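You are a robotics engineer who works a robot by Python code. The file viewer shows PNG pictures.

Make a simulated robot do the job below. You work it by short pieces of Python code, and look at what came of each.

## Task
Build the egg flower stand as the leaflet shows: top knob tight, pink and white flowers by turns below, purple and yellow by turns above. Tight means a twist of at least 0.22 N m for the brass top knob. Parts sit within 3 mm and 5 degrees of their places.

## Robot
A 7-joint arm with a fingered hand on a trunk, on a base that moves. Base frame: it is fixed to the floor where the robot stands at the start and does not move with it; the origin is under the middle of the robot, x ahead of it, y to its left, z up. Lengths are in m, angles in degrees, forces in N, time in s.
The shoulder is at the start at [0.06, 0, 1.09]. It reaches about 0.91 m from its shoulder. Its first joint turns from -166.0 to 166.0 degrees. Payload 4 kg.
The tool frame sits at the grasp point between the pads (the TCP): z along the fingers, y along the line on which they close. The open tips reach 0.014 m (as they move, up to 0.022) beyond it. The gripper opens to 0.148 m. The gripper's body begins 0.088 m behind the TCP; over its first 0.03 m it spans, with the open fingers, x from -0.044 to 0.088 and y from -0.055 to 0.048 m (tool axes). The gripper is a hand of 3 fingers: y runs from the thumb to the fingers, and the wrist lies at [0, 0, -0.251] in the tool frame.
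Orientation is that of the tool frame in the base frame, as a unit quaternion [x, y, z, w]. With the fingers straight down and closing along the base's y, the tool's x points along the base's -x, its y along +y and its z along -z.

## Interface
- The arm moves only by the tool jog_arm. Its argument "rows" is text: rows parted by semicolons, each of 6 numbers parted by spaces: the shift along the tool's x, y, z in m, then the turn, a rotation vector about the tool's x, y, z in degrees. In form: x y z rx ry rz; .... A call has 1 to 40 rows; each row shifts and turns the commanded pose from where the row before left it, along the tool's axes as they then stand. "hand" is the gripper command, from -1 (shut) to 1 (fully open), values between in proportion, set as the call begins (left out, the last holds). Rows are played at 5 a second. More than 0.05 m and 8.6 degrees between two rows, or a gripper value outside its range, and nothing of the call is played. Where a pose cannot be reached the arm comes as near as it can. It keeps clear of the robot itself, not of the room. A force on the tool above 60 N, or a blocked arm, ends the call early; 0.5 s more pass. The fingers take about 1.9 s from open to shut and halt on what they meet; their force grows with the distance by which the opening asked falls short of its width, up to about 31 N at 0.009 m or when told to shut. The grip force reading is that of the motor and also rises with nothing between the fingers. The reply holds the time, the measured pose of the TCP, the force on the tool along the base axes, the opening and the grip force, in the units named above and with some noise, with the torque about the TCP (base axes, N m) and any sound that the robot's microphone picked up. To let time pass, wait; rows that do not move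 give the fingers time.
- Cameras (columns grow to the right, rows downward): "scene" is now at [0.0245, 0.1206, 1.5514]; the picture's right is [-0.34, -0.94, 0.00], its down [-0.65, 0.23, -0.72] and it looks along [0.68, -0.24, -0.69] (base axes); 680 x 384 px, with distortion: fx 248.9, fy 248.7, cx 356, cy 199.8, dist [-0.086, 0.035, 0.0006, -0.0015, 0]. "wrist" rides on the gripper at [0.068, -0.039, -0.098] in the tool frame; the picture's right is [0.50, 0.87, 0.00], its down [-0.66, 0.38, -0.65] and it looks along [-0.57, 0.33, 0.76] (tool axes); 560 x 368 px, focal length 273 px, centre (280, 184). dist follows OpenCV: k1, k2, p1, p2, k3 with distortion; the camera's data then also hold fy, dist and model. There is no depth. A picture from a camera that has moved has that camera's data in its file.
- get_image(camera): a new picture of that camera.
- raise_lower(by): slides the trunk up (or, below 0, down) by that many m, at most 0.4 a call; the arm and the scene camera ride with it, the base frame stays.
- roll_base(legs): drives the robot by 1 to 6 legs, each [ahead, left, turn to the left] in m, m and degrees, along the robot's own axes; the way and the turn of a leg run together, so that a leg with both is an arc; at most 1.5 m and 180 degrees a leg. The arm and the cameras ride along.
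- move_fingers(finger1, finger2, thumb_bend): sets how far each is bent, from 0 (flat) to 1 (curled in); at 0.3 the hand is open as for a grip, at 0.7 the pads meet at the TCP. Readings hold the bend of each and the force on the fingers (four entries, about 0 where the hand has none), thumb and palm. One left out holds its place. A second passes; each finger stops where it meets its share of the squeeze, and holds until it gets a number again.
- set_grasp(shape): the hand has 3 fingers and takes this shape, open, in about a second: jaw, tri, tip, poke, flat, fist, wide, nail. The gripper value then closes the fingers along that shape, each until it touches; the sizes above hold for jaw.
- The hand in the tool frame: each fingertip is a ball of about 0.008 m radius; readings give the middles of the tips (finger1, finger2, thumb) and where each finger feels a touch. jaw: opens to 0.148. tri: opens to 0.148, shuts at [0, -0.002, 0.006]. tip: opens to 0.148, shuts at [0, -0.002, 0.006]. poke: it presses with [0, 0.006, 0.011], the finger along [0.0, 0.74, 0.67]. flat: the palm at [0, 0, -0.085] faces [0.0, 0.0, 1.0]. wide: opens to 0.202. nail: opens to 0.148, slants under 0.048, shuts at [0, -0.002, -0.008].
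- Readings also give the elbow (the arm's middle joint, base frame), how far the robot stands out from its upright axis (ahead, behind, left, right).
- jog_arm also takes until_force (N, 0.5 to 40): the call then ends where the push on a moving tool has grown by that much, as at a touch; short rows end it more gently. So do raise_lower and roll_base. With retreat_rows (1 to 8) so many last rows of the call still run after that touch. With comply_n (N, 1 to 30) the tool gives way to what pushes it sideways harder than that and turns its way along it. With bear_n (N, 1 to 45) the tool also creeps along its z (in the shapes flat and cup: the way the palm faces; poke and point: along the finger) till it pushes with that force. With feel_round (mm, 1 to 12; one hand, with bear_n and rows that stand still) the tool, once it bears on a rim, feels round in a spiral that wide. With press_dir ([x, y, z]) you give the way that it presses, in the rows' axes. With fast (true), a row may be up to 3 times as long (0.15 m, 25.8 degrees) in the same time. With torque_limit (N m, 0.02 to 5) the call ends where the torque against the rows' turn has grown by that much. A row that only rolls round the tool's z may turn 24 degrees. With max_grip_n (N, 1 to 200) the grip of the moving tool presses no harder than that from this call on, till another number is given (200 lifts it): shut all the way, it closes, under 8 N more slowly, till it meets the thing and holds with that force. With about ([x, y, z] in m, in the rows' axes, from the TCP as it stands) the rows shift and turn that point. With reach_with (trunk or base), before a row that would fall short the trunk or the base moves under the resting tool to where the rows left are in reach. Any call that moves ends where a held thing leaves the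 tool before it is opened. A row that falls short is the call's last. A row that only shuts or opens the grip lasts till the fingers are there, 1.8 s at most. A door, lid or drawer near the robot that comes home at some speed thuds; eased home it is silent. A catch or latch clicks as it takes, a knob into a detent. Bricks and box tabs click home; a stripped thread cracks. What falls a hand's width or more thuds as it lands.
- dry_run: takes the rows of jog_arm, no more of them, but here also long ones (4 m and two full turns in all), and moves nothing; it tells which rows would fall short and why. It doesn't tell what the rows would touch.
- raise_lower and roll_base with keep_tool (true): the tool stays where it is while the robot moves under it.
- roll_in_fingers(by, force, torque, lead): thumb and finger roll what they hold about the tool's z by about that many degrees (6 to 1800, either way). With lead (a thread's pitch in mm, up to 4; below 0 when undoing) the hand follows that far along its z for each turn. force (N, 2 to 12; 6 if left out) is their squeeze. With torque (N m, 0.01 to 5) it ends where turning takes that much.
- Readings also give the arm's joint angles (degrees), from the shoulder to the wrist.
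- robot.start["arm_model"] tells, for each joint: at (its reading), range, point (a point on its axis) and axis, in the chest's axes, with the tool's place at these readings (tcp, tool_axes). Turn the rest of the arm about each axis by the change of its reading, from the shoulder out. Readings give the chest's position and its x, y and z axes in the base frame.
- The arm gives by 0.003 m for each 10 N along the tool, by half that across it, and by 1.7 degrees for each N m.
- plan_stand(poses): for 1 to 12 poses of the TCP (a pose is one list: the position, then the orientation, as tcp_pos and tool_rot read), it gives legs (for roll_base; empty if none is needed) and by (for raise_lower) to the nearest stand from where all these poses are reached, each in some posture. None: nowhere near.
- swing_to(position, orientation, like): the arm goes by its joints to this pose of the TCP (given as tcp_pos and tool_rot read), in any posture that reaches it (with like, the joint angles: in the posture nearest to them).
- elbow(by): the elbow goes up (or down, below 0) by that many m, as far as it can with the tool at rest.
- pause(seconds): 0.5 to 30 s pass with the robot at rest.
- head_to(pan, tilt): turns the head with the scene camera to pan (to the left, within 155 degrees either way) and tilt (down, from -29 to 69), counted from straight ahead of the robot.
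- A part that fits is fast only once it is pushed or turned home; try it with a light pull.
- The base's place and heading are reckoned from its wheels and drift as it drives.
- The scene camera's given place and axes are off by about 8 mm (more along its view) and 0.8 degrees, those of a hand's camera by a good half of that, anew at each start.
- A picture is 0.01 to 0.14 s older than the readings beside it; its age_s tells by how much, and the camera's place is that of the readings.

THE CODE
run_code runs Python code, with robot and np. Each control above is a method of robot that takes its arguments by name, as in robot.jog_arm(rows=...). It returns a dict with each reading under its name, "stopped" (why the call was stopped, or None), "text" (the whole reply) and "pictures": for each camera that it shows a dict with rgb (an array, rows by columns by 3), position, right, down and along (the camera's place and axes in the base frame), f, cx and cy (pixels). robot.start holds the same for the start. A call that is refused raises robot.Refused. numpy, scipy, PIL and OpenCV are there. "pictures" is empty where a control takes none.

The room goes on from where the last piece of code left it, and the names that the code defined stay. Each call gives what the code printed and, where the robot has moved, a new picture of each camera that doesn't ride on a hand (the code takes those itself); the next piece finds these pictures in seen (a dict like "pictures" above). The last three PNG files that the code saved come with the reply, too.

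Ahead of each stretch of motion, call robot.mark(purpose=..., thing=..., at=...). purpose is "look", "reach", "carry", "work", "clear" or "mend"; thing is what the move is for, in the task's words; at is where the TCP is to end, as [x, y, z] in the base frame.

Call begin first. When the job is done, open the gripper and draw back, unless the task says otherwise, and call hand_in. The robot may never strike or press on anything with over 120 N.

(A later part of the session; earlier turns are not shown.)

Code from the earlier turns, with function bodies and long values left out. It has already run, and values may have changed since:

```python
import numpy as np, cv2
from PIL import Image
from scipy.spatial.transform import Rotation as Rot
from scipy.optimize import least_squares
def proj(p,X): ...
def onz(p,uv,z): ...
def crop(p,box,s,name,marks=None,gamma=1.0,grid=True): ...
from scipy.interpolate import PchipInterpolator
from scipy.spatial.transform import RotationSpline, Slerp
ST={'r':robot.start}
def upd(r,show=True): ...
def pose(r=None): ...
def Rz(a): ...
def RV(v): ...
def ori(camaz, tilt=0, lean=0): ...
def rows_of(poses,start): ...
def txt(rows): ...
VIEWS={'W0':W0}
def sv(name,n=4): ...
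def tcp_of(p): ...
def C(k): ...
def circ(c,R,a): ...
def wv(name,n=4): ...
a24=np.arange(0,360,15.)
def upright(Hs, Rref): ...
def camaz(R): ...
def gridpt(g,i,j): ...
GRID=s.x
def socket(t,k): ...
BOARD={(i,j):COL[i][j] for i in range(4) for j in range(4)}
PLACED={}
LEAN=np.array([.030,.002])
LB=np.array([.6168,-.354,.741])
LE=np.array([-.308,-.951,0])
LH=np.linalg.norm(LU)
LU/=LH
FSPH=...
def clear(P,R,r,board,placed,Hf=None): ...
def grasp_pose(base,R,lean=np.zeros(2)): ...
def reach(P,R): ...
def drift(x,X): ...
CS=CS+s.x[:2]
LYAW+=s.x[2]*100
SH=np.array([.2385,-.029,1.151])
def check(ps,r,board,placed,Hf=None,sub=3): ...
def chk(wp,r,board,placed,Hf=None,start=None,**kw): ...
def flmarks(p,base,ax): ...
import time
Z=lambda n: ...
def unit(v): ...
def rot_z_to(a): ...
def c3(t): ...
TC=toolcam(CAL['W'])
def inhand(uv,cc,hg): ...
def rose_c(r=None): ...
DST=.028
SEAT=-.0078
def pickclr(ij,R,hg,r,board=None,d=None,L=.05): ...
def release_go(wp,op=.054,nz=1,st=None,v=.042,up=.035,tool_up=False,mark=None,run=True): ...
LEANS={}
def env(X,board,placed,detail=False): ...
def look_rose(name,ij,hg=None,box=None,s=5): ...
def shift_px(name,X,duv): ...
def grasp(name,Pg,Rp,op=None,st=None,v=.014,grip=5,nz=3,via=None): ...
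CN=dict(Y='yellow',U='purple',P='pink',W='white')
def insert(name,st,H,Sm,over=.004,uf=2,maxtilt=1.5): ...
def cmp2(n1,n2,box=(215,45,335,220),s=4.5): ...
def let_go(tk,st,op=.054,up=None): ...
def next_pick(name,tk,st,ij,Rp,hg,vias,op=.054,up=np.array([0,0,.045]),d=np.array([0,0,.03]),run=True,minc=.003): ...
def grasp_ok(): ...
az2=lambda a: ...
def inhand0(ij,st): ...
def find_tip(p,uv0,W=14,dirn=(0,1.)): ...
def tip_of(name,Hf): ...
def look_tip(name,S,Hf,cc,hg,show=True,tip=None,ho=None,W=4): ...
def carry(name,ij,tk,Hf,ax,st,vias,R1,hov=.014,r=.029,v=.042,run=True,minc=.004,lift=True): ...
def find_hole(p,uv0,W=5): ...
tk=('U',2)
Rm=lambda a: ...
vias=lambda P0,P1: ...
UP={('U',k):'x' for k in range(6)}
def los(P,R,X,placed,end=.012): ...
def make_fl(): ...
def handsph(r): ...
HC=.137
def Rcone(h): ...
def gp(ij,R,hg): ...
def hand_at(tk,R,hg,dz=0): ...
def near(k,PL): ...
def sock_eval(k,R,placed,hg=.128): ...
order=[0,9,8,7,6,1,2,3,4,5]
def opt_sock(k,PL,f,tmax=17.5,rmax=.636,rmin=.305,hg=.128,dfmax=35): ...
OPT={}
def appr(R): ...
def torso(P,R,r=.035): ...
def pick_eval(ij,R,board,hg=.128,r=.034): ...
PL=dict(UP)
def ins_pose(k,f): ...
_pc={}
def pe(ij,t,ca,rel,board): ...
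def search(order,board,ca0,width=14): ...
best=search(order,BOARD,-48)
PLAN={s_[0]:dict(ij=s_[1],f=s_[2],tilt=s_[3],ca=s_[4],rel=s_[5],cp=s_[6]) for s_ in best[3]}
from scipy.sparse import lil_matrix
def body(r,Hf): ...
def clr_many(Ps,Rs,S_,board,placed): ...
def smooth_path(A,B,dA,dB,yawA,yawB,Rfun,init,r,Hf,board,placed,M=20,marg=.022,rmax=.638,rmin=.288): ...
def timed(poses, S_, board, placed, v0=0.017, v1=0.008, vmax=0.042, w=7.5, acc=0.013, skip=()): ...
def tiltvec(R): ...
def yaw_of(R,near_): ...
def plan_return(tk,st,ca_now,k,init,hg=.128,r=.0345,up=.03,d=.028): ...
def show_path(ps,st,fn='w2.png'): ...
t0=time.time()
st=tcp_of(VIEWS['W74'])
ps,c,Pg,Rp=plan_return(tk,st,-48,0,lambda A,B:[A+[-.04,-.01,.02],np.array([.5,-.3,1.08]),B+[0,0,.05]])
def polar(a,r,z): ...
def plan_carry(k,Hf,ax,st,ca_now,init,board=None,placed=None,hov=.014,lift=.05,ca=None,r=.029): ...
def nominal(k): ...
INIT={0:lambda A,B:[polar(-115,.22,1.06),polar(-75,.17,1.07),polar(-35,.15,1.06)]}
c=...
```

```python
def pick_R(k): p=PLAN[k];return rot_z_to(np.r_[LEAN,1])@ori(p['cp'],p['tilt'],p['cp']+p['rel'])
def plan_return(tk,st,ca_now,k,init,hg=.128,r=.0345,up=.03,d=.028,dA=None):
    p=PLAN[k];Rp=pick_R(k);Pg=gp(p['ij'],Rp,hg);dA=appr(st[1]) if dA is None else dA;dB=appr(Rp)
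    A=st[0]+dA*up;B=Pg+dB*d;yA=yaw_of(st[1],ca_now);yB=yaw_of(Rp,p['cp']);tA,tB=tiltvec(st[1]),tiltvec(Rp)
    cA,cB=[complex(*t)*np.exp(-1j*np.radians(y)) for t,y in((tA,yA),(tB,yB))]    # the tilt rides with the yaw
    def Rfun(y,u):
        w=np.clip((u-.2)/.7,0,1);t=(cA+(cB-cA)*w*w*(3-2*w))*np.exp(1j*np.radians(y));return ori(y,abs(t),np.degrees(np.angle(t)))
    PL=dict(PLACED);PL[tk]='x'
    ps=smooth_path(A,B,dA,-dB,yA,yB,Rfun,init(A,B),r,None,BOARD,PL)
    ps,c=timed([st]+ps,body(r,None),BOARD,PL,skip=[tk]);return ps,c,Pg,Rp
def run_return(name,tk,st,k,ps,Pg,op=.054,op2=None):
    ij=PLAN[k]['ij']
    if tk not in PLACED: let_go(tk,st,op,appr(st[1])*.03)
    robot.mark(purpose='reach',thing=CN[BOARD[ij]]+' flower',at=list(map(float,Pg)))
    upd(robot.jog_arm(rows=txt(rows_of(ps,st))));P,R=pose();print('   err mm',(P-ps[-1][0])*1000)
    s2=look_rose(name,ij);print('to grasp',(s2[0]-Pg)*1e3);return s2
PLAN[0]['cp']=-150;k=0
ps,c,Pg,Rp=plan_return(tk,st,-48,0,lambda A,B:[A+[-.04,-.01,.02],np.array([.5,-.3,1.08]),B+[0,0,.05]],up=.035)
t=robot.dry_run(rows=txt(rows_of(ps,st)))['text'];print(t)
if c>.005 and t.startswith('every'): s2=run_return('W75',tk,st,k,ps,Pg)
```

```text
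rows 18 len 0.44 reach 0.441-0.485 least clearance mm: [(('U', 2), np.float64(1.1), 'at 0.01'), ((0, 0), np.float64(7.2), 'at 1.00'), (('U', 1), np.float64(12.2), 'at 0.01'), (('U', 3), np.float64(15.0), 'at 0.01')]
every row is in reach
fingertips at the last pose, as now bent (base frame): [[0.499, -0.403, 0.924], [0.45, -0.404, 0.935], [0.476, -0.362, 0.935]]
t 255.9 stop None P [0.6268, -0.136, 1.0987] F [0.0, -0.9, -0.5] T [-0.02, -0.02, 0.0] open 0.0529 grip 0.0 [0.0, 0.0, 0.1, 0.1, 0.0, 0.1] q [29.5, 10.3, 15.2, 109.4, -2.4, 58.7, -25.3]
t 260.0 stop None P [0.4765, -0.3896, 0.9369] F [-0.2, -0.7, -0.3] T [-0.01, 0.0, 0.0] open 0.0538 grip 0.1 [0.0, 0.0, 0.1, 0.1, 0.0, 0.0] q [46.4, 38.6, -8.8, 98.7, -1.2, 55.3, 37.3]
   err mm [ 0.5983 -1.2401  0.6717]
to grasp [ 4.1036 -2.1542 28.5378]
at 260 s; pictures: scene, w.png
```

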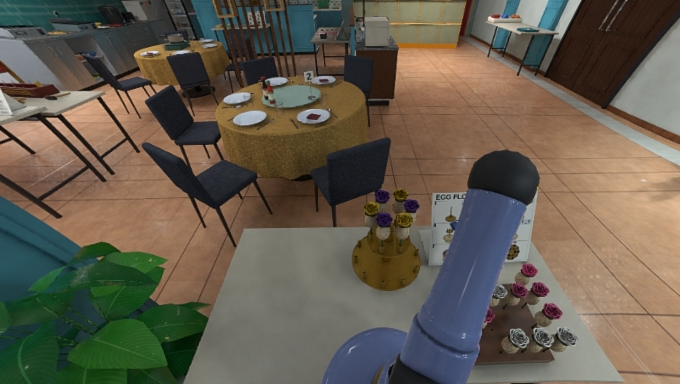

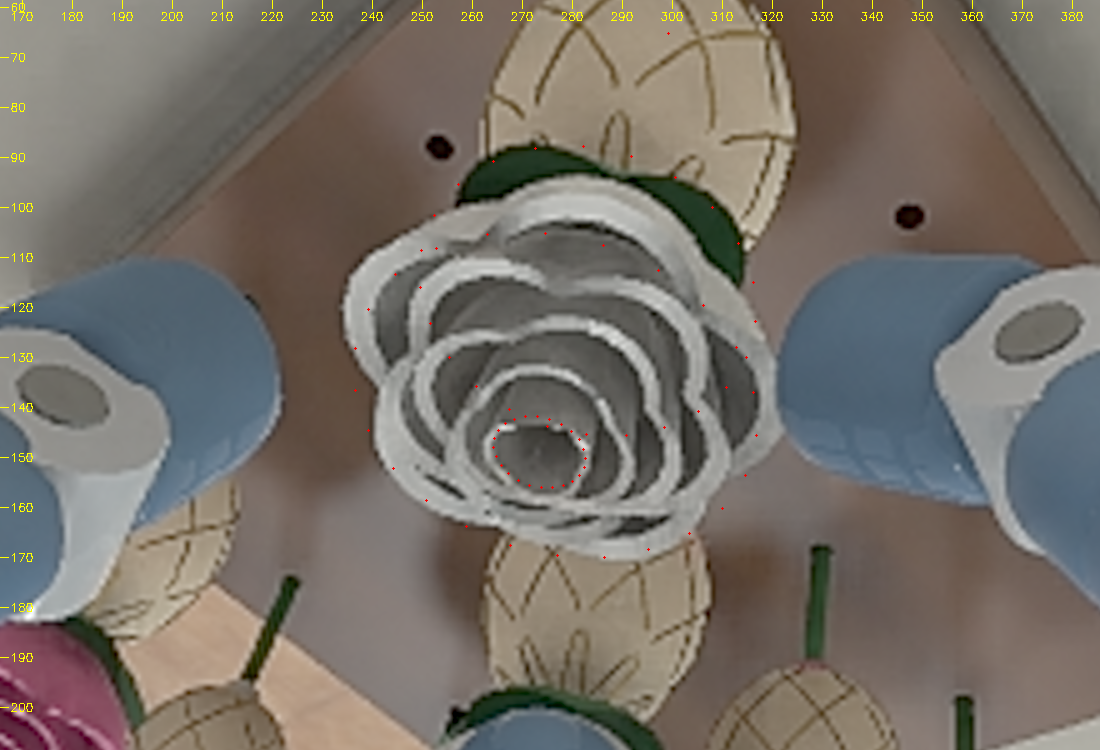

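```python
ij=PLAN[k]['ij']
st=grasp('W76',Pg,Rp,st=s2)
assert grasp_ok()
Hf,cc,hg,ax=inhand0(ij,st)
pc,c,S,P1,R1=plan_carry(k,Hf,ax,st,PLAN[k]['cp'],INIT[0]);show_path(pc,st)
print(tiltvec(R1),robot.dry_run(rows=txt(rows_of(pc+[(P1-[0,0,.05],R1)],st)))['text'],proj(TC,Hf[0]-Hf[1][:,2]*DST))
Image.fromarray(VIEWS['W76']['img'].clip(0,255).astype(np.uint8)).resize((1120,736),Image.BICUBIC).save('w.png')
```

```text
t 261.4 stop None P [0.4724, -0.3872, 0.9081] F [0.8, -1.0, 0.1] T [0.0, -0.01, -0.02] open 0.0538 grip 0.0 [0.0, 0.0, 0.0, 0.0, 0.0, 0.0] q [46.5, 41.3, -8.8, 100.1, -1.1, 51.2, 36.8]
   err mm [-0.4461 -0.3391 -0.3359] deg [-0.123   0.0833  0.3542]
t 262.8 stop None P [0.4725, -0.3873, 0.9081] F [0.0, -0.7, 0.0] T [-0.03, -0.02, -0.01] open 0.0427 grip 4.9 [5.0, 4.5, 0.0, 0.0, 4.3, 0.0] q [46.5, 41.3, -8.7, 100.1, -1.1, 51.1, 36.8]
touch [[0.0188, 0.0116, 0.0055], [-0.0198, 0.0117, 0.0045], [-0.0003, -0.0237, 0.0045]] tips [[0.0251, 0.0137, 0.0058], [-0.0252, 0.0132, 0.0057], [-0.0006, -0.0296, 0.0058]]
dR 0.0006 h [0.1228 0.1321 0.1315] lean [0.0292 0.0046]
rows 17 len 0.49 reach 0.481-0.642 least clearance mm: [('stand', np.float64(11.8), 'at 1.00'), (('U', 0), np.float64(13.7), 'at 1.00'), (('U', 5), np.float64(17.3), 'at 0.73'), ('leaflet', np.float64(21.5), 'at 0.43')]
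[12.4761  0.0876] every row is in reach
fingertips at the last pose, as now bent (base frame): [[0.808, -0.17, 0.965], [0.766, -0.196, 0.975], [0.766, -0.146, 0.975]] [308.9659  44.761 ]
at 263 s; pictures: scene, w2.png, w.png
```

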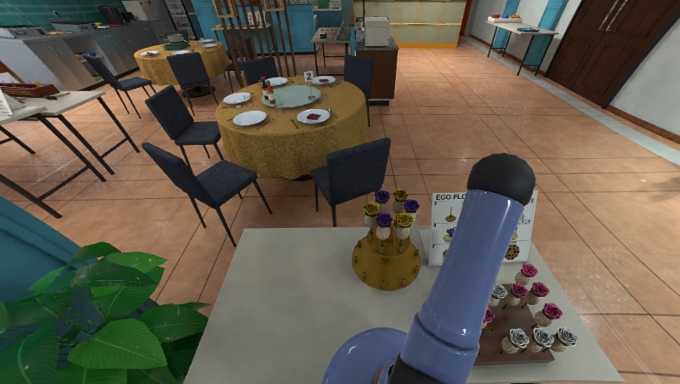

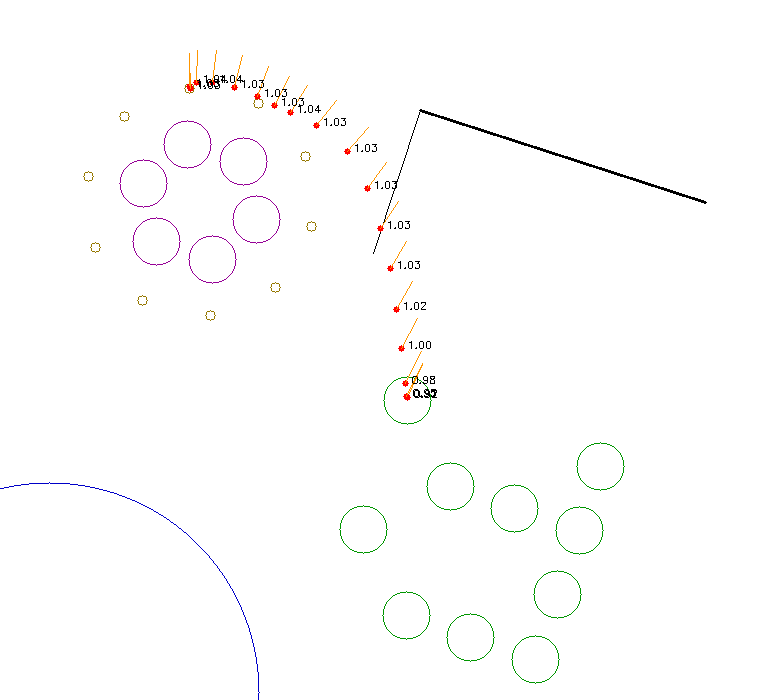

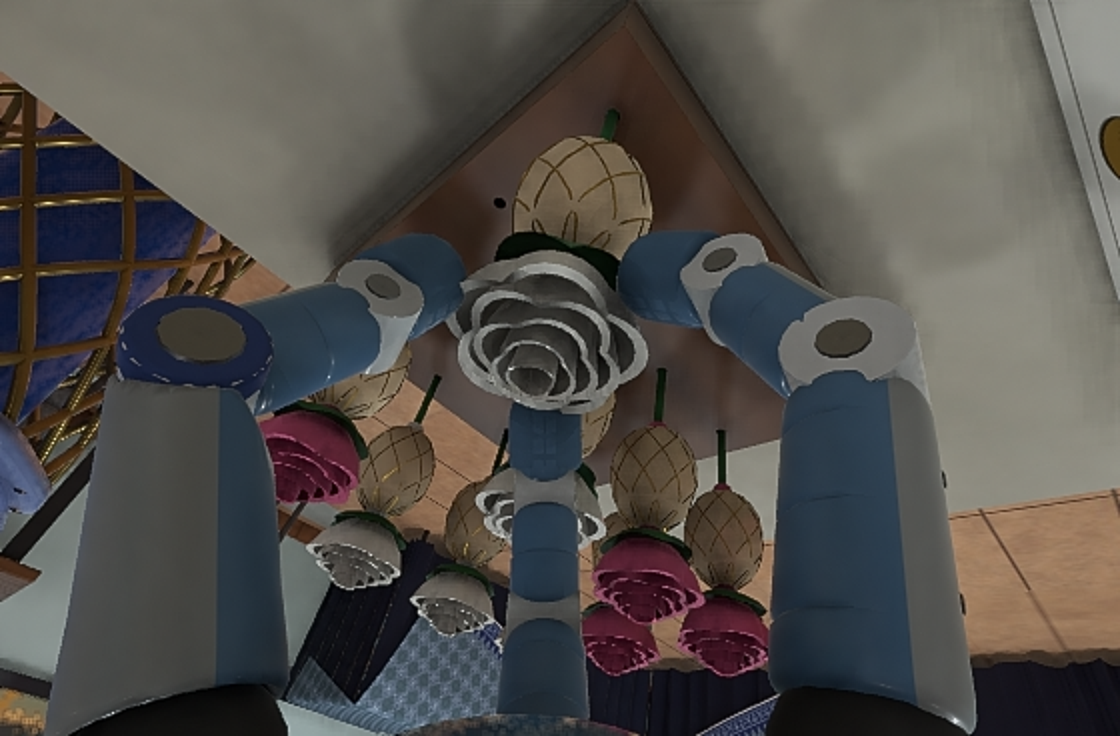

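```python
def run_carry(name,k,pc,st,S,P1):
    ij=PLAN[k]['ij'];robot.mark(purpose='carry',thing=CN[BOARD[ij]]+' flower',at=list(map(float,P1-[0,0,DST+.014-SEAT])))
    rr=upd(robot.jog_arm(rows=txt(rows_of(pc,st))));ST['col']=BOARD.pop(ij)
    P,R=pose();print('   err mm',(P-pc[-1][0])*1000,'deg',np.degrees(Rot.from_matrix(R@pc[-1][1].T).as_rotvec()),rr.get('touch'),'elbow',rr['elbow']);wv(name)
run_carry('W77',k,pc,st,S,P1);tk=('L',k)
H2,Sm,st=look_tip('W77',S,Hf,cc,hg)
```

```text
t 266.9 stop None P [0.7802, -0.1709, 1.0281] F [0.0, -0.4, -0.6] T [0.04, 0.03, -0.01] open 0.0424 grip 5.1 [5.4, 4.9, 0.1, 0.0, 3.6, 0.0] q [12.5, 53.6, -2.1, 51.4, -1.4, 87.3, 46.2]
   err mm [-1.1683 -0.7766  0.7028] deg [-0.039   0.2176 -0.136 ] [[0.0192, 0.0133, 0.0061], [-0.0185, 0.0121, 0.0037], [-0.0006, -0.0226, 0.0031]] elbow [0.5244, -0.0917, 1.3217]
W77 tip [307.0233  49.3473] hole [311.3254  36.9232] 3.6 socket-model mm [ 0.0874 -0.4386  0.    ] tip-socket mm [-3.666  -3.1551 14.6994] tip-model [-3.5785 -3.5937 14.6994] axis [0.0239 0.0173 0.9996]
at 267 s; pictures: scene, w.png
```

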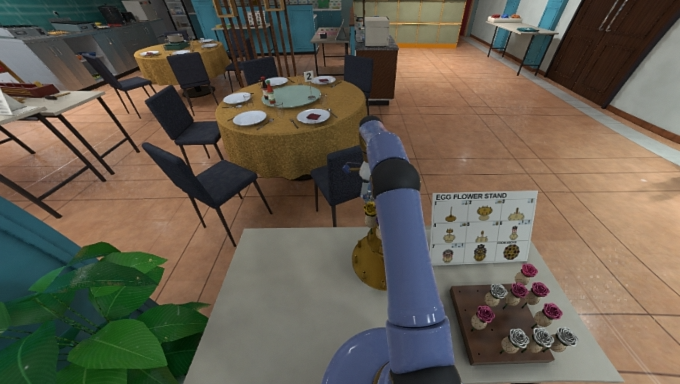

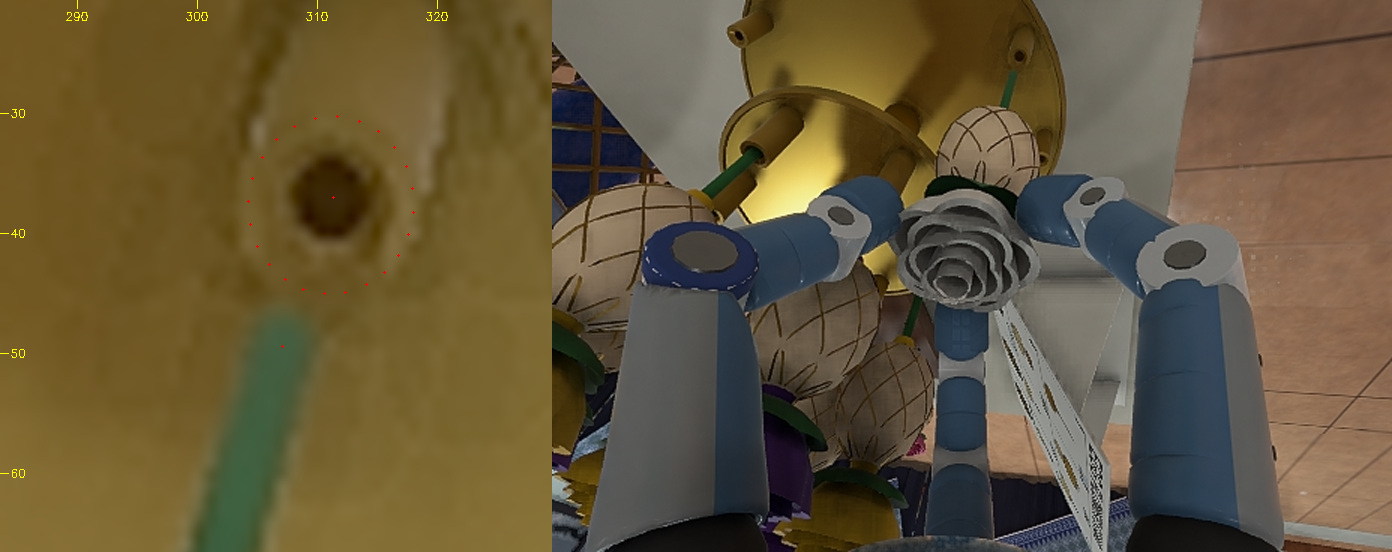

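```python
def insert(name,st,H,Sm,over=.004,uf=2,bias=np.zeros(3),R1=None,run=True,r=.0285):
    P,R=st;R1=R if R1 is None else R1
    tipT=H[0]-H[1][:,2]*DST;h=(P+R@tipT-Sm)[2];a1=R1@H[1][:,2]
    at=lambda z:Sm+[0,0,z]-R1@tipT
    Rh=Slerp([0,1],Rot.from_matrix([R,R1]))(.6).as_matrix();t0=P+R@tipT
    zs=[max(h-.007,.005),.002,-.002,-.006];z=-.006
    while z>SEAT-DST-over+.001: z=max(z-.0049,SEAT-DST-over);zs.append(z)
    ps=[(t0+.6*(Sm+[0,0,zs[0]]-t0)-Rh@tipT,Rh)]
    for z in zs:
        f=np.clip((-z-.004)/.028,0,1);ps.append((at(z)+f*(bias-np.r_[a1[:2],0]*.157),R1))
    names,c=clr_many(np.array([p for p,_ in ps]),np.array([q for _,q in ps]),body(r,None),{},PLACED);c=c.min(2);o=np.argsort(c.min(1))[:3]
    print('hand clearance on the way in',[(names[i],round(c[i].min()*1e3,1),int(c[i].argmin())) for i in o])
    if not run: return ps
    rr=upd(robot.jog_arm(rows=txt(rows_of(ps,st)),until_force=uf))
    wv(name);P,R=tcp_of(VIEWS[name]);b=P+R@H[0];print('h0-socket mm',(b-Sm)*1e3,'(seated: %.1f)'%(SEAT*1e3),'rose offset',((P+R@cc-Sm)[:2]*1e3),rr.get('touch'))
    return P,R
def part_upright(H,R,fr):
    return Slerp([0,1],Rot.from_matrix([R,upright(H,R)]))(fr).as_matrix()
st=insert('W78',st,H2,Sm,bias=az2(LYAW)*.002,R1=part_upright(H2,st[1],.5));cmp2('W77','W78',box=(225,20,345,210))
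```

```text
hand clearance on the way in [(('U', 0), np.float64(13.1), 6), (('U', 5), np.float64(23.7), 6), ('stand', np.float64(25.0), 11)]
t 270.0 stop stopped in row 12: the force on the tool changed by as much as was asked; the commanded pose now lies on the row's line, as far along as the tool got P [0.7829, -0.1694, 0.9763] F [0.0, -0.6, -1.3] T [-0.03, -0.04, -0.02] open 0.0425 grip 4.6 [5.5, 4.6, 0.0, 0.1, 3.3, 0.0] q [12.8, 56.1, -1.9, 55.5, -0.6, 80.1, 46.0]
h0-socket mm [ 0.7477  0.6224 -8.1547] (seated: -7.8) rose offset [1.9364 0.8716] [[0.0199, 0.0131, 0.0049], [-0.0192, 0.0132, 0.0044], [0.0004, -0.0217, 0.0026]]
at 270 s; pictures: scene, w.png
```

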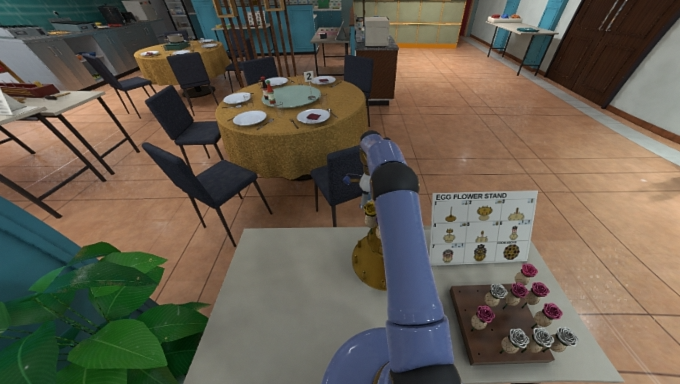

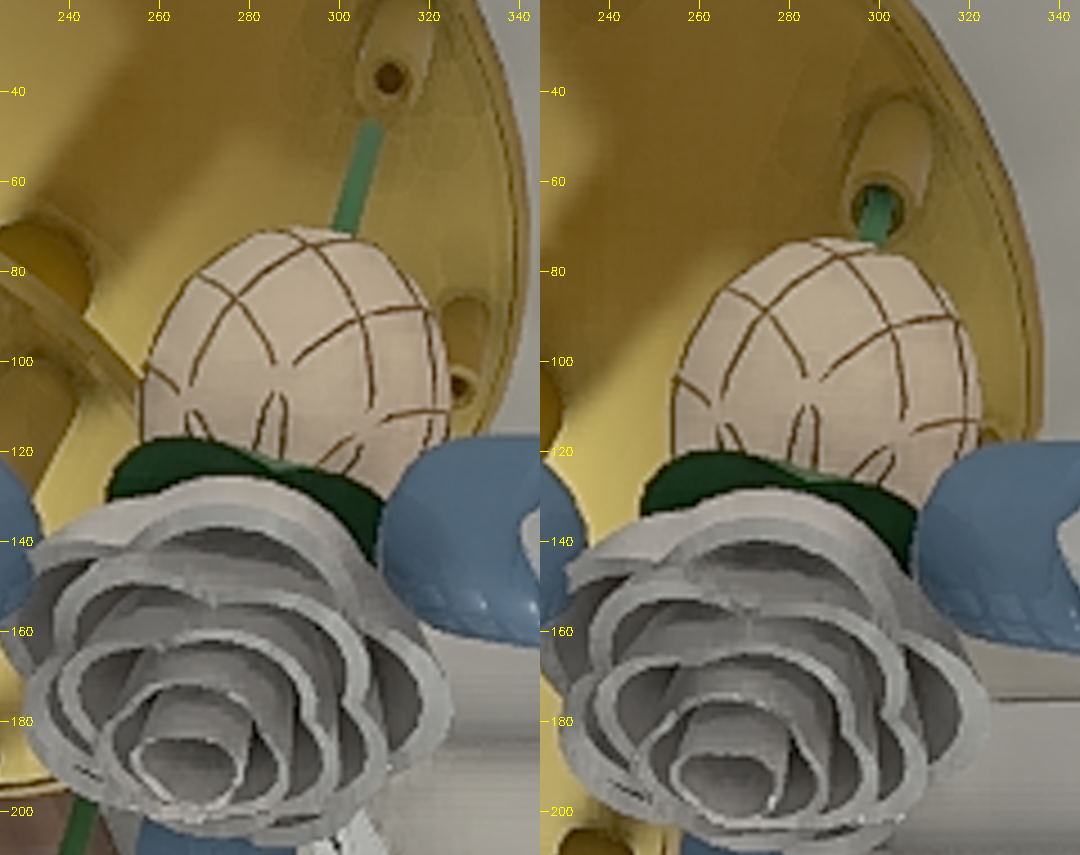

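```python
k=9
INIT[9]=lambda A,B:[np.array([.45,-.33,1.03]),polar(-110,.19,1.05),polar(-70,.16,1.05)]
back=lambda a0:(lambda A,B:[polar(a,.16,1.04) for a in np.arange(a0-25,-125,-30)]+[B+[.03,.01,.05]])
ps,c,Pg,Rp=plan_return(tk,st,-120,k,back(5));show_path(ps,st)
t=robot.dry_run(rows=txt(rows_of(ps,st)))['text'];print(t)
def nominal(k):
    p=PLAN[k];R=pick_R(k);P=gp(p['ij'],R,.128);b0=gridpt(GRID,*p['ij']);ax=unit(np.r_[LEAN,1]);return (R.T@(b0-P),R.T@rot_z_to(ax)),ax,(P,R)
Hn,an,sn=nominal(k);PL=dict(PLACED);PL[tk]='x'
pc,c2,S_,P1,R1=plan_carry(k,Hn,an,sn,PLAN[k]['cp'],INIT[k],placed=PL);show_path(pc,sn,'w3.png')
print(tiltvec(R1),robot.dry_run(rows=txt(rows_of(ps[::4]+[sn]+pc+[(P1-[0,0,.05],R1)],st)))['text'])
```

```text
rows 19 len 0.61 reach 0.401-0.640 least clearance mm: [(('L', 0), np.float64(2.0), 'at 0.01'), ((2, 0), np.float64(7.6), 'at 1.00'), (('U', 0), np.float64(14.2), 'at 0.02'), (('U', 5), np.float64(20.1), 'at 0.18')]
every row is in reach
fingertips at the last pose, as now bent (base frame): [[0.366, -0.364, 0.927], [0.318, -0.356, 0.932], [0.351, -0.319, 0.939]]
rows 18 len 0.53 reach 0.397-0.640 least clearance mm: [(('U', 0), np.float64(9.5), 'at 1.00'), ('stand', np.float64(11.8), 'at 1.00'), (('U', 5), np.float64(14.0), 'at 1.00'), (('L', 0), np.float64(24.2), 'at 0.99')]
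[  9.8266 -10.7688] every row is in reach
fingertips at the last pose, as now bent (base frame): [[0.792, -0.244, 0.968], [0.746, -0.259, 0.972], [0.758, -0.211, 0.98]]
at 270 s; pictures: scene, w2.png, w3.png
```

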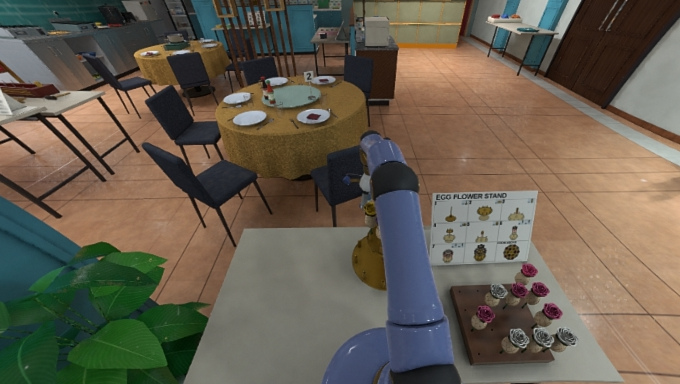

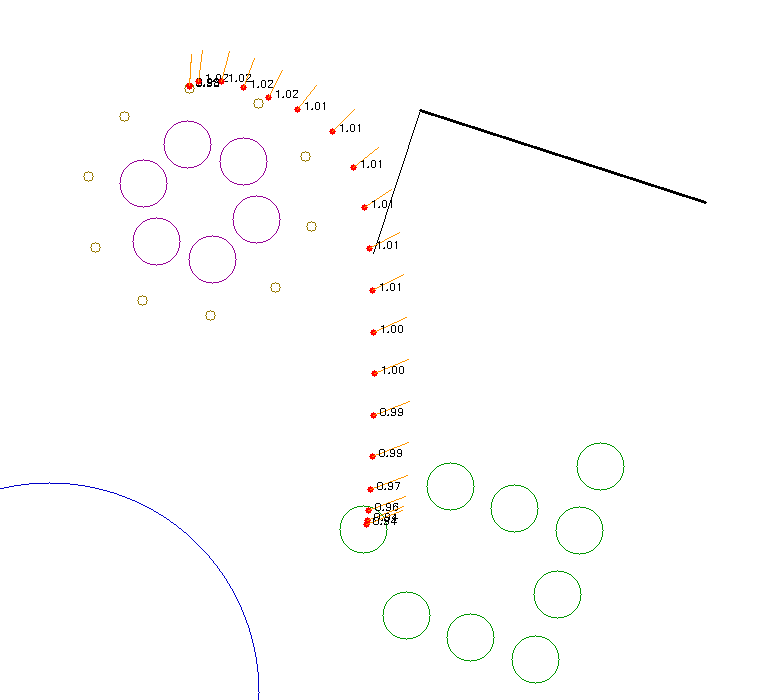

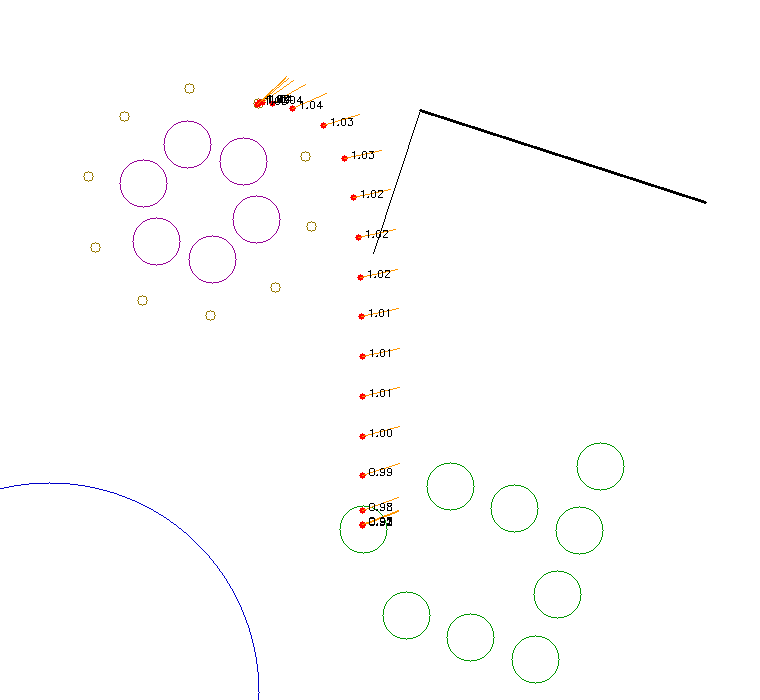

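```python
s2=run_return('W79',tk,st,k,ps,Pg)
p=sv('S79');crop(p,(335,175,445,300),6,'w2.png',gamma=.75);
```

```text
t 271.3 stop None P [0.7829, -0.1694, 0.9767] F [-0.1, -0.4, 0.5] T [-0.04, 0.0, 0.04] open 0.0535 grip 0.1 [0.0, 0.0, 0.1, 0.0, 0.0, 0.0] q [12.8, 56.1, -1.9, 55.4, -0.6, 80.2, 46.0]
t 275.4 stop None P [0.3462, -0.3484, 0.938] F [-1.4, -0.2, -0.1] T [0.0, 0.01, -0.01] open 0.054 grip 0.2 [0.1, 0.0, 0.0, 0.0, 0.0, 0.0] q [59.4, 28.8, -13.9, 118.2, 7.8, 48.9, 22.1]
   err mm [ 0.5255 -2.3047  1.7879]
to grasp [ 1.7356 -5.0614 30.0482]
at 275 s; pictures: scene, w.png, w2.png
```

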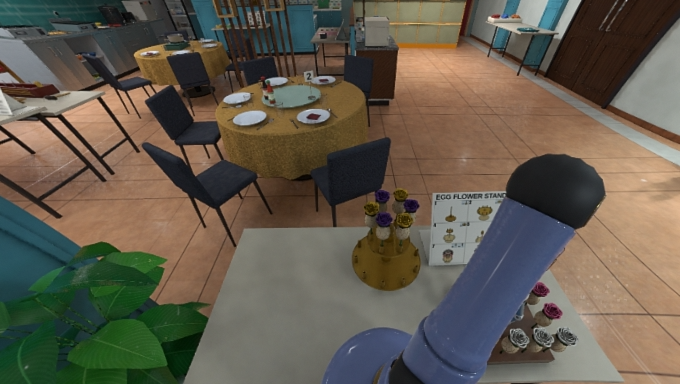

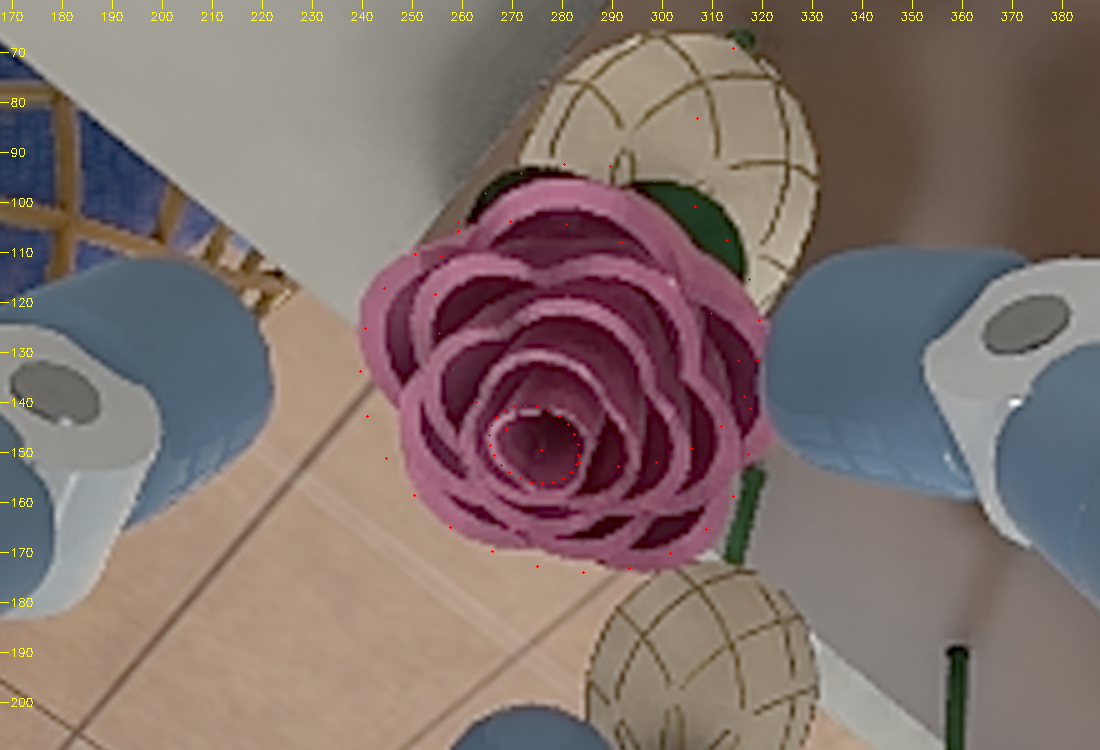

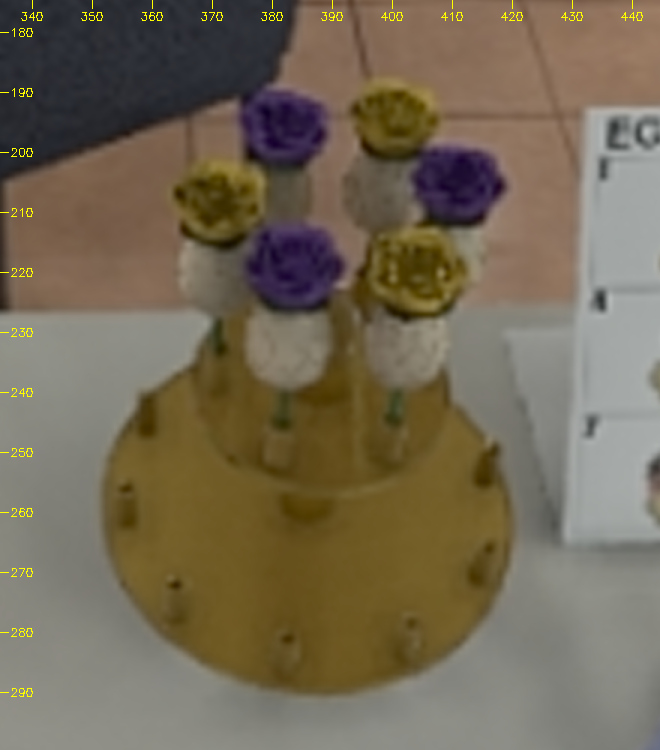

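```python
def pick_carry(n1,n2,k,Pg,Rp,s2,minc=.004,ca=None):
    global st,Hf,cc,hg,ax,S,P1,R1,pc,tk,H2,Sm,ij
    ij=PLAN[k]['ij'];st=grasp(n1,Pg,Rp,st=s2);assert grasp_ok()
    Hf,cc,hg,ax=inhand0(ij,st)
    pc,c,S,P1,R1=plan_carry(k,Hf,ax,st,PLAN[k]['cp'],INIT[k],ca=ca);show_path(pc,st)
    t=robot.dry_run(rows=txt(rows_of(pc+[(P1-[0,0,.05],R1)],st)))['text'];print(tiltvec(R1),t.split('\n')[0])
    assert c>minc and t.startswith('every')
    run_carry(n2,k,pc,st,S,P1);tk=('L',k)
    H2,Sm,st=look_tip(n2,S,Hf,cc,hg)
pick_carry('W80','W81',k,Pg,Rp,s2)
```

```text
t 276.9 stop None P [0.3442, -0.3414, 0.9076] F [0.2, 0.2, 0.5] T [0.01, 0.01, 0.01] open 0.054 grip 0.1 [0.1, 0.0, 0.1, 0.1, 0.0, 0.1] q [59.9, 32.5, -13.1, 119.7, 8.9, 43.8, 20.8]
   err mm [-0.1401  1.2908 -0.8519] deg [-0.1989 -0.0615  0.3839]
t 278.2 stop None P [0.3442, -0.3415, 0.9075] F [-0.2, 0.4, -0.7] T [0.01, -0.03, 0.0] open 0.0435 grip 5.1 [4.3, 4.1, 0.0, 0.1, 4.0, 0.1] q [59.9, 32.5, -13.1, 119.7, 8.9, 43.8, 20.8]
touch [[0.0204, 0.0122, 0.0064], [-0.0194, 0.0115, 0.0037], [0.0009, -0.0243, 0.0053]] tips [[0.0252, 0.0142, 0.0062], [-0.0237, 0.014, 0.0062], [0.0002, -0.03, 0.0045]]
dR 0.0016 h [0.1214 0.1295 0.1331] lean [0.0433 0.0095]
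rows 17 len 0.53 reach 0.395-0.638 least clearance mm: [(('U', 0), np.float64(8.7), 'at 1.00'), ('stand', np.float64(11.8), 'at 1.00'), (('U', 5), np.float64(14.0), 'at 1.00'), (('L', 0), np.float64(24.1), 'at 0.99')]
[  9.1766 -11.511 ] every row is in reach
t 282.5 stop None P [0.7663, -0.2387, 1.0242] F [0.6, 0.7, -0.2] T [0.01, -0.01, -0.01] open 0.0439 grip 4.6 [4.2, 4.0, 0.0, 0.1, 3.7, 0.0] q [23.9, 56.4, -1.9, 47.0, 7.9, 90.0, 46.9]
   err mm [ 2.2262  0.1581 -2.8169] deg [ 0.0488  0.2768 -0.2292] [[0.0191, 0.0108, 0.0063], [-0.0198, 0.0107, 0.0039], [0.0015, -0.0245, 0.0057]] elbow [0.5146, -0.1516, 1.3056]
W81 tip [319.2014  74.5305] hole [321.2197  68.5132] 3.19 socket-model mm [ 0.2792 -0.4731  0.    ] tip-socket mm [-0.9516 -1.217  11.5306] tip-model [-0.6724 -1.6902 11.5306] axis [0.0162 0.009  0.9998]
at 282 s; pictures: scene, w2.png, w.png
```

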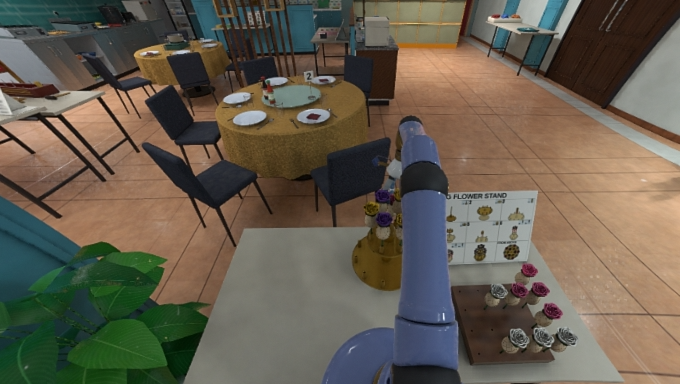

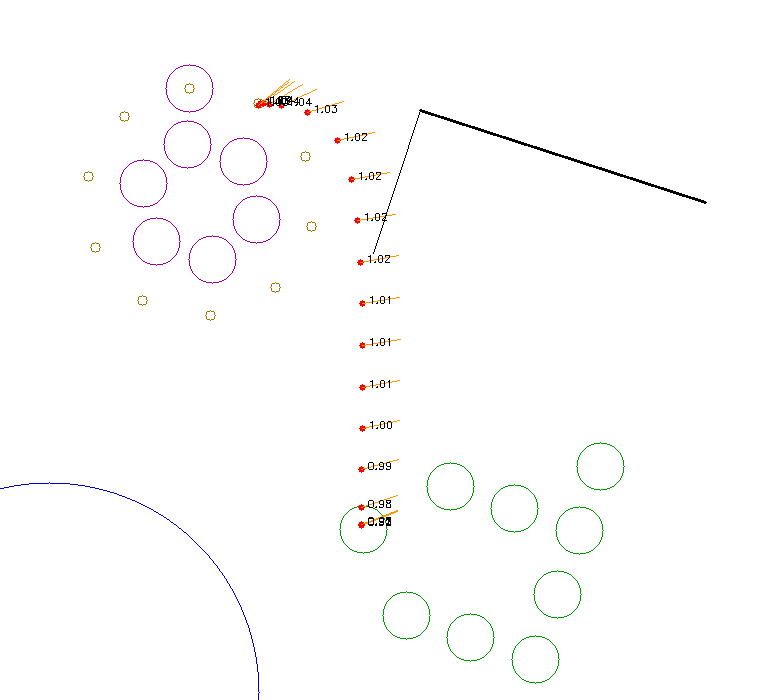

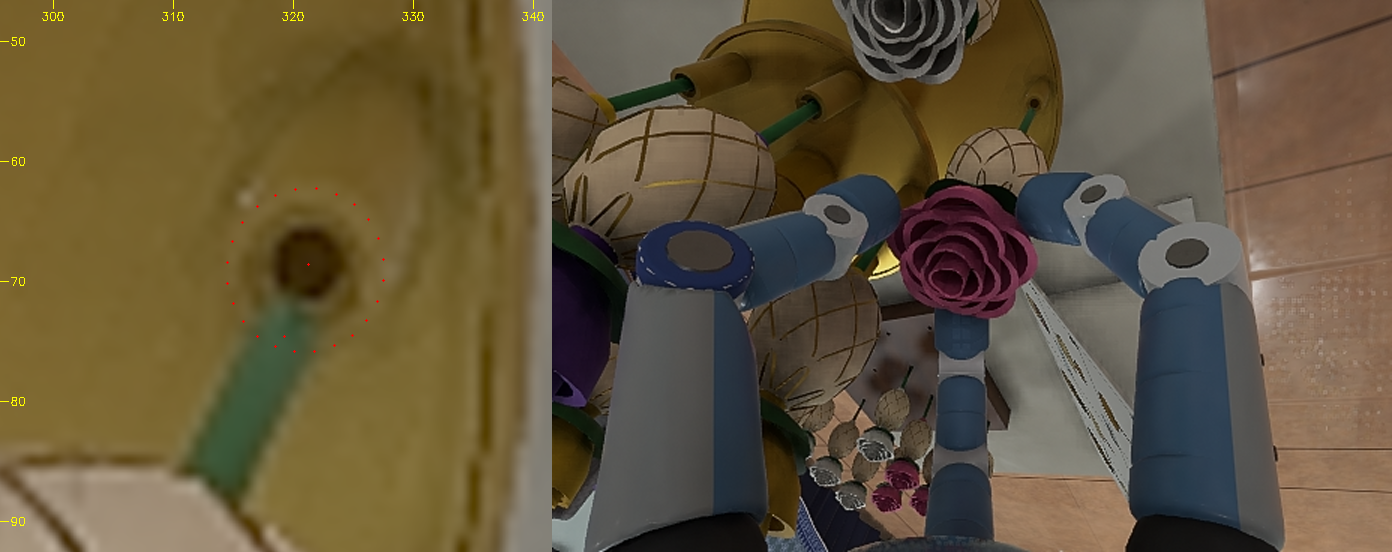

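```python
def Rcone(h): h=np.asarray(h);return np.maximum(np.sqrt(np.maximum(.024**2-np.minimum(h-HC,0)**2,0)),np.minimum(.0222+.36*(h-.128),.0222))
sv_=ST['r'];ST['r']=VIEWS['W80']['r'];Hf,cc,hg,ax=inhand0(ij,tcp_of(VIEWS['W80']));ST['r']=sv_
H2,Sm,st=look_tip('W81',S,Hf,cc,hg,show=False)
def overlay(name,keys,fn='w.png',box=(0,0,560,368),s=2.2):
    q=C(name);m=[]
    for t in keys:
        L=LEANS.get(t,np.zeros(2));a=unit(np.r_[L,1]);b=socket(*t)+[0,0,SEAT]+np.r_[L*.028,0]
        X=np.r_[circ(b+a*.136,.0235,a24),circ(b+a*.144,.005,a24)];c=b+a*.075
        v=unit(c-q['position']);e1=unit(np.cross(v,a));Mi=np.diag([.0212,.0212,.031]);o=np.linalg.solve(Mi,q['position']-c);n=unit(o);dd_=np.linalg.norm(o);e2=np.cross(n,unit(e1-n*(n@e1)));e1=np.cross(e2,n)
        aa=np.radians(np.arange(0,360,8));E=(n/dd_+np.sqrt(1-1/dd_**2)*(np.outer(np.cos(aa),e1)+np.outer(np.sin(aa),e2)))@Mi+c
        X=np.r_[X,E];X=X[(X-q['position'])@q['along']>.02];m.append(proj(q,X))
    o=crop(VIEWS[name],box,s,None,gamma=.6);m=np.concatenate(m)
    for u,v in m:
        if abs(u)<2000 and abs(v)<2000: cv2.circle(o,(int((u-box[0]+.5)*s),int((v-box[1]+.5)*s)),2,(255,0,0),-1)
    Image.fromarray(o).save(fn)
overlay('W81',[('L',0),('U',0),('U',5),('U',1)])
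insert('W82',st,H2,Sm,bias=az2(5)*.002,run=False);
```

```text
dR 0.001 h [0.1214 0.1295 0.1331] lean [0.037  0.0147]
W81 tip [319.2043  74.5313] hole [321.2197  68.5132] 3.19 socket-model mm [ 0.2792 -0.4731  0.    ] tip-socket mm [-0.96   -1.2244 11.4959] tip-model [-0.6808 -1.6976 11.4959] axis [0.0097 0.0106 0.9999]
hand clearance on the way in [(('L', 0), np.float64(7.4), 11), (('U', 5), np.float64(8.9), 6), (('U', 0), np.float64(10.6), 7)]
at 282 s; pictures: w.png
```

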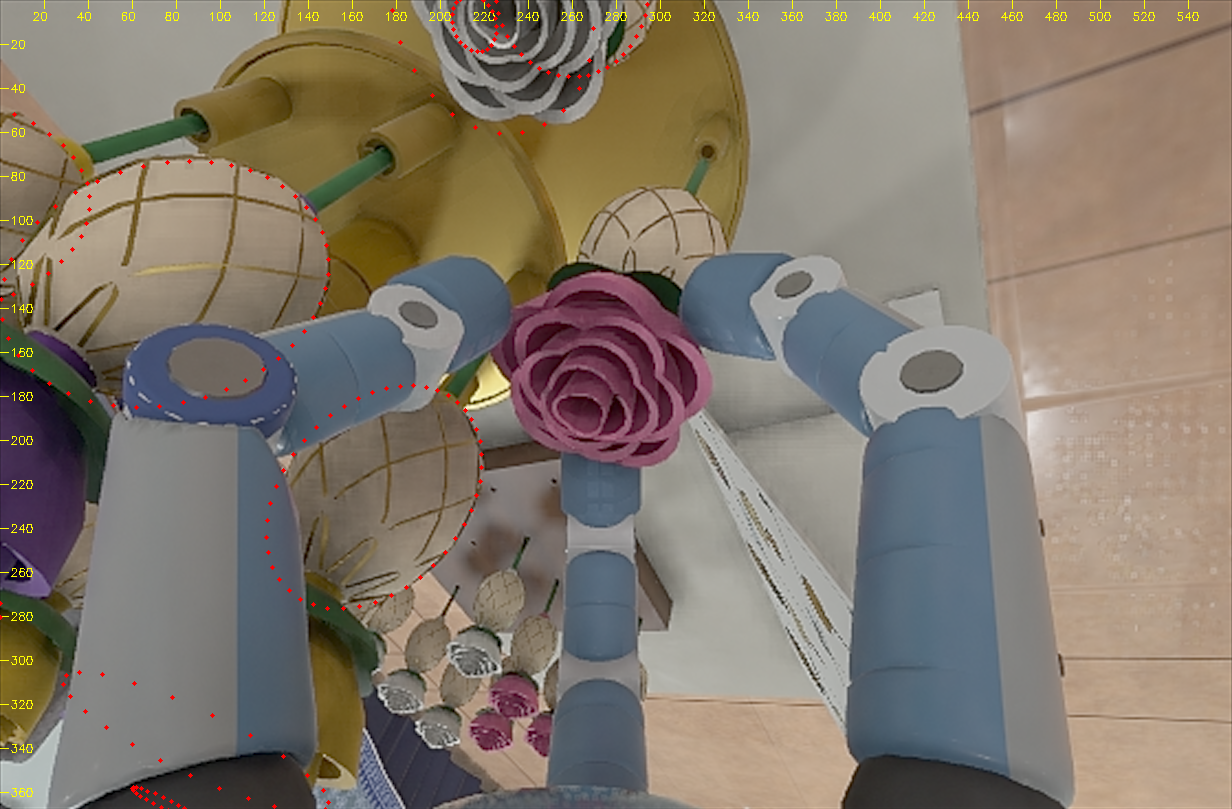

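```python
def set_lean(t,name,uv):
    S_=socket(*t);X=onz(C(name),np.array(uv,float),S_[2]+.136);LEANS[t]=(X-S_)[:2]/.172;print(t,'top offset mm',(X-S_)[:2]*1e3,'deg',np.degrees(np.linalg.norm(LEANS[t])))
set_lean(('L',0),'W81',(227.5,3))
st=insert('W82',st,H2,Sm,bias=az2(5)*.002);cmp2('W81','W82',box=(225,30,345,220))
```

```text
('L', 0) top offset mm [ 6.7195 -2.1048] deg 2.3456198278537292
hand clearance on the way in [(('U', 5), np.float64(8.9), 6), (('U', 0), np.float64(10.6), 7), (('L', 0), np.float64(12.1), 11)]
t 285.5 stop stopped in row 12: the force on the tool changed by as much as was asked; the commanded pose now lies on the row's line, as far along as the tool got P [0.7672, -0.24, 0.9782] F [0.0, 0.8, -0.7] T [0.02, -0.03, -0.02] open 0.0439 grip 5.2 [4.2, 3.2, 0.1, 0.0, 3.5, 0.0] q [23.8, 59.0, -1.9, 50.1, 8.1, 84.3, 46.3]
h0-socket mm [ 0.5233 -0.937  -6.8739] (seated: -7.8) rose offset [1.5988 0.371 ] [[0.0199, 0.0117, 0.0052], [-0.0192, 0.0117, 0.0052], [0.0009, -0.0244, 0.0035]]
at 286 s; pictures: scene, w.png
```

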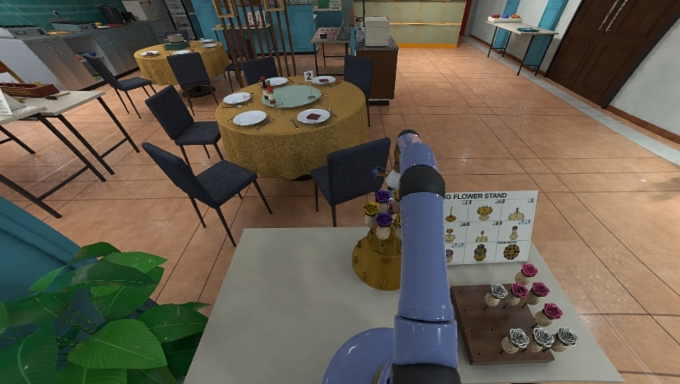

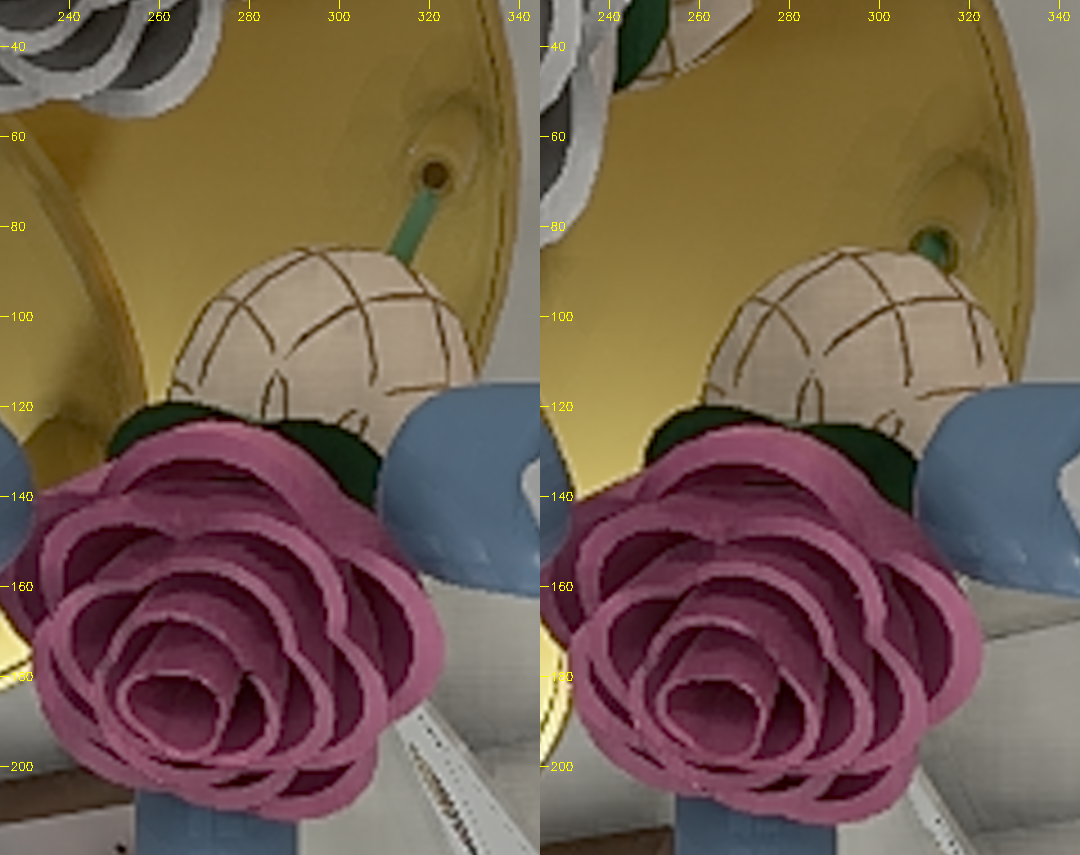

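```python
def guess_lean(tk,st,Sm):
    o=(st[0]+st[1]@cc-Sm)[:2];LEANS[tk]=o/max(np.linalg.norm(o),.002)*.024
def ret(name,tk,st,kprev,k,init,op=.052,minc=.003,run=True,**kw):
    global ps,Pg,Rp,s2
    ps,c,Pg,Rp=plan_return(tk,st,PLAN[kprev]['ca'],k,init,r=op/2+.008,**kw);show_path(ps,st)
    t=robot.dry_run(rows=txt(rows_of(ps,st)))['text'];print(t.split('\n')[0],c)
    if run and c>minc and t.startswith('every'): s2=run_return(name,tk,st,k,ps,Pg,op=op)
guess_lean(tk,st,Sm);k=8
ret('W83',tk,st,9,8,back(-30))
```

```text
rows 17 len 0.51 reach 0.507-0.638 least clearance mm: [(('L', 9), np.float64(1.7), 'at 0.03'), ((1, 1), np.float64(5.6), 'at 1.00'), (('U', 0), np.float64(8.2), 'at 0.00'), (('U', 5), np.float64(11.2), 'at 0.03')]
every row is in reach 0.005637806512507788
t 286.8 stop None P [0.7672, -0.2401, 0.9784] F [-0.4, -0.1, -0.8] T [0.01, 0.01, -0.02] open 0.0512 grip 0.0 [0.1, 0.0, 0.1, 0.0, 0.0, 0.0] q [23.8, 59.1, -1.9, 50.0, 8.1, 84.4, 46.3]
t 290.8 stop None P [0.3899, -0.4355, 0.9391] F [-0.9, 0.1, -0.2] T [-0.01, 0.02, -0.01] open 0.0515 grip 0.0 [0.0, 0.1, 0.0, 0.0, 0.0, 0.0] q [58.4, 43.0, -17.1, 92.6, 13.5, 64.3, 38.9]
   err mm [ 1.8201 -2.5066  2.9349]
to grasp [ 2.544  -6.391  30.1473]
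at 291 s; pictures: scene, w2.png, w.png
```

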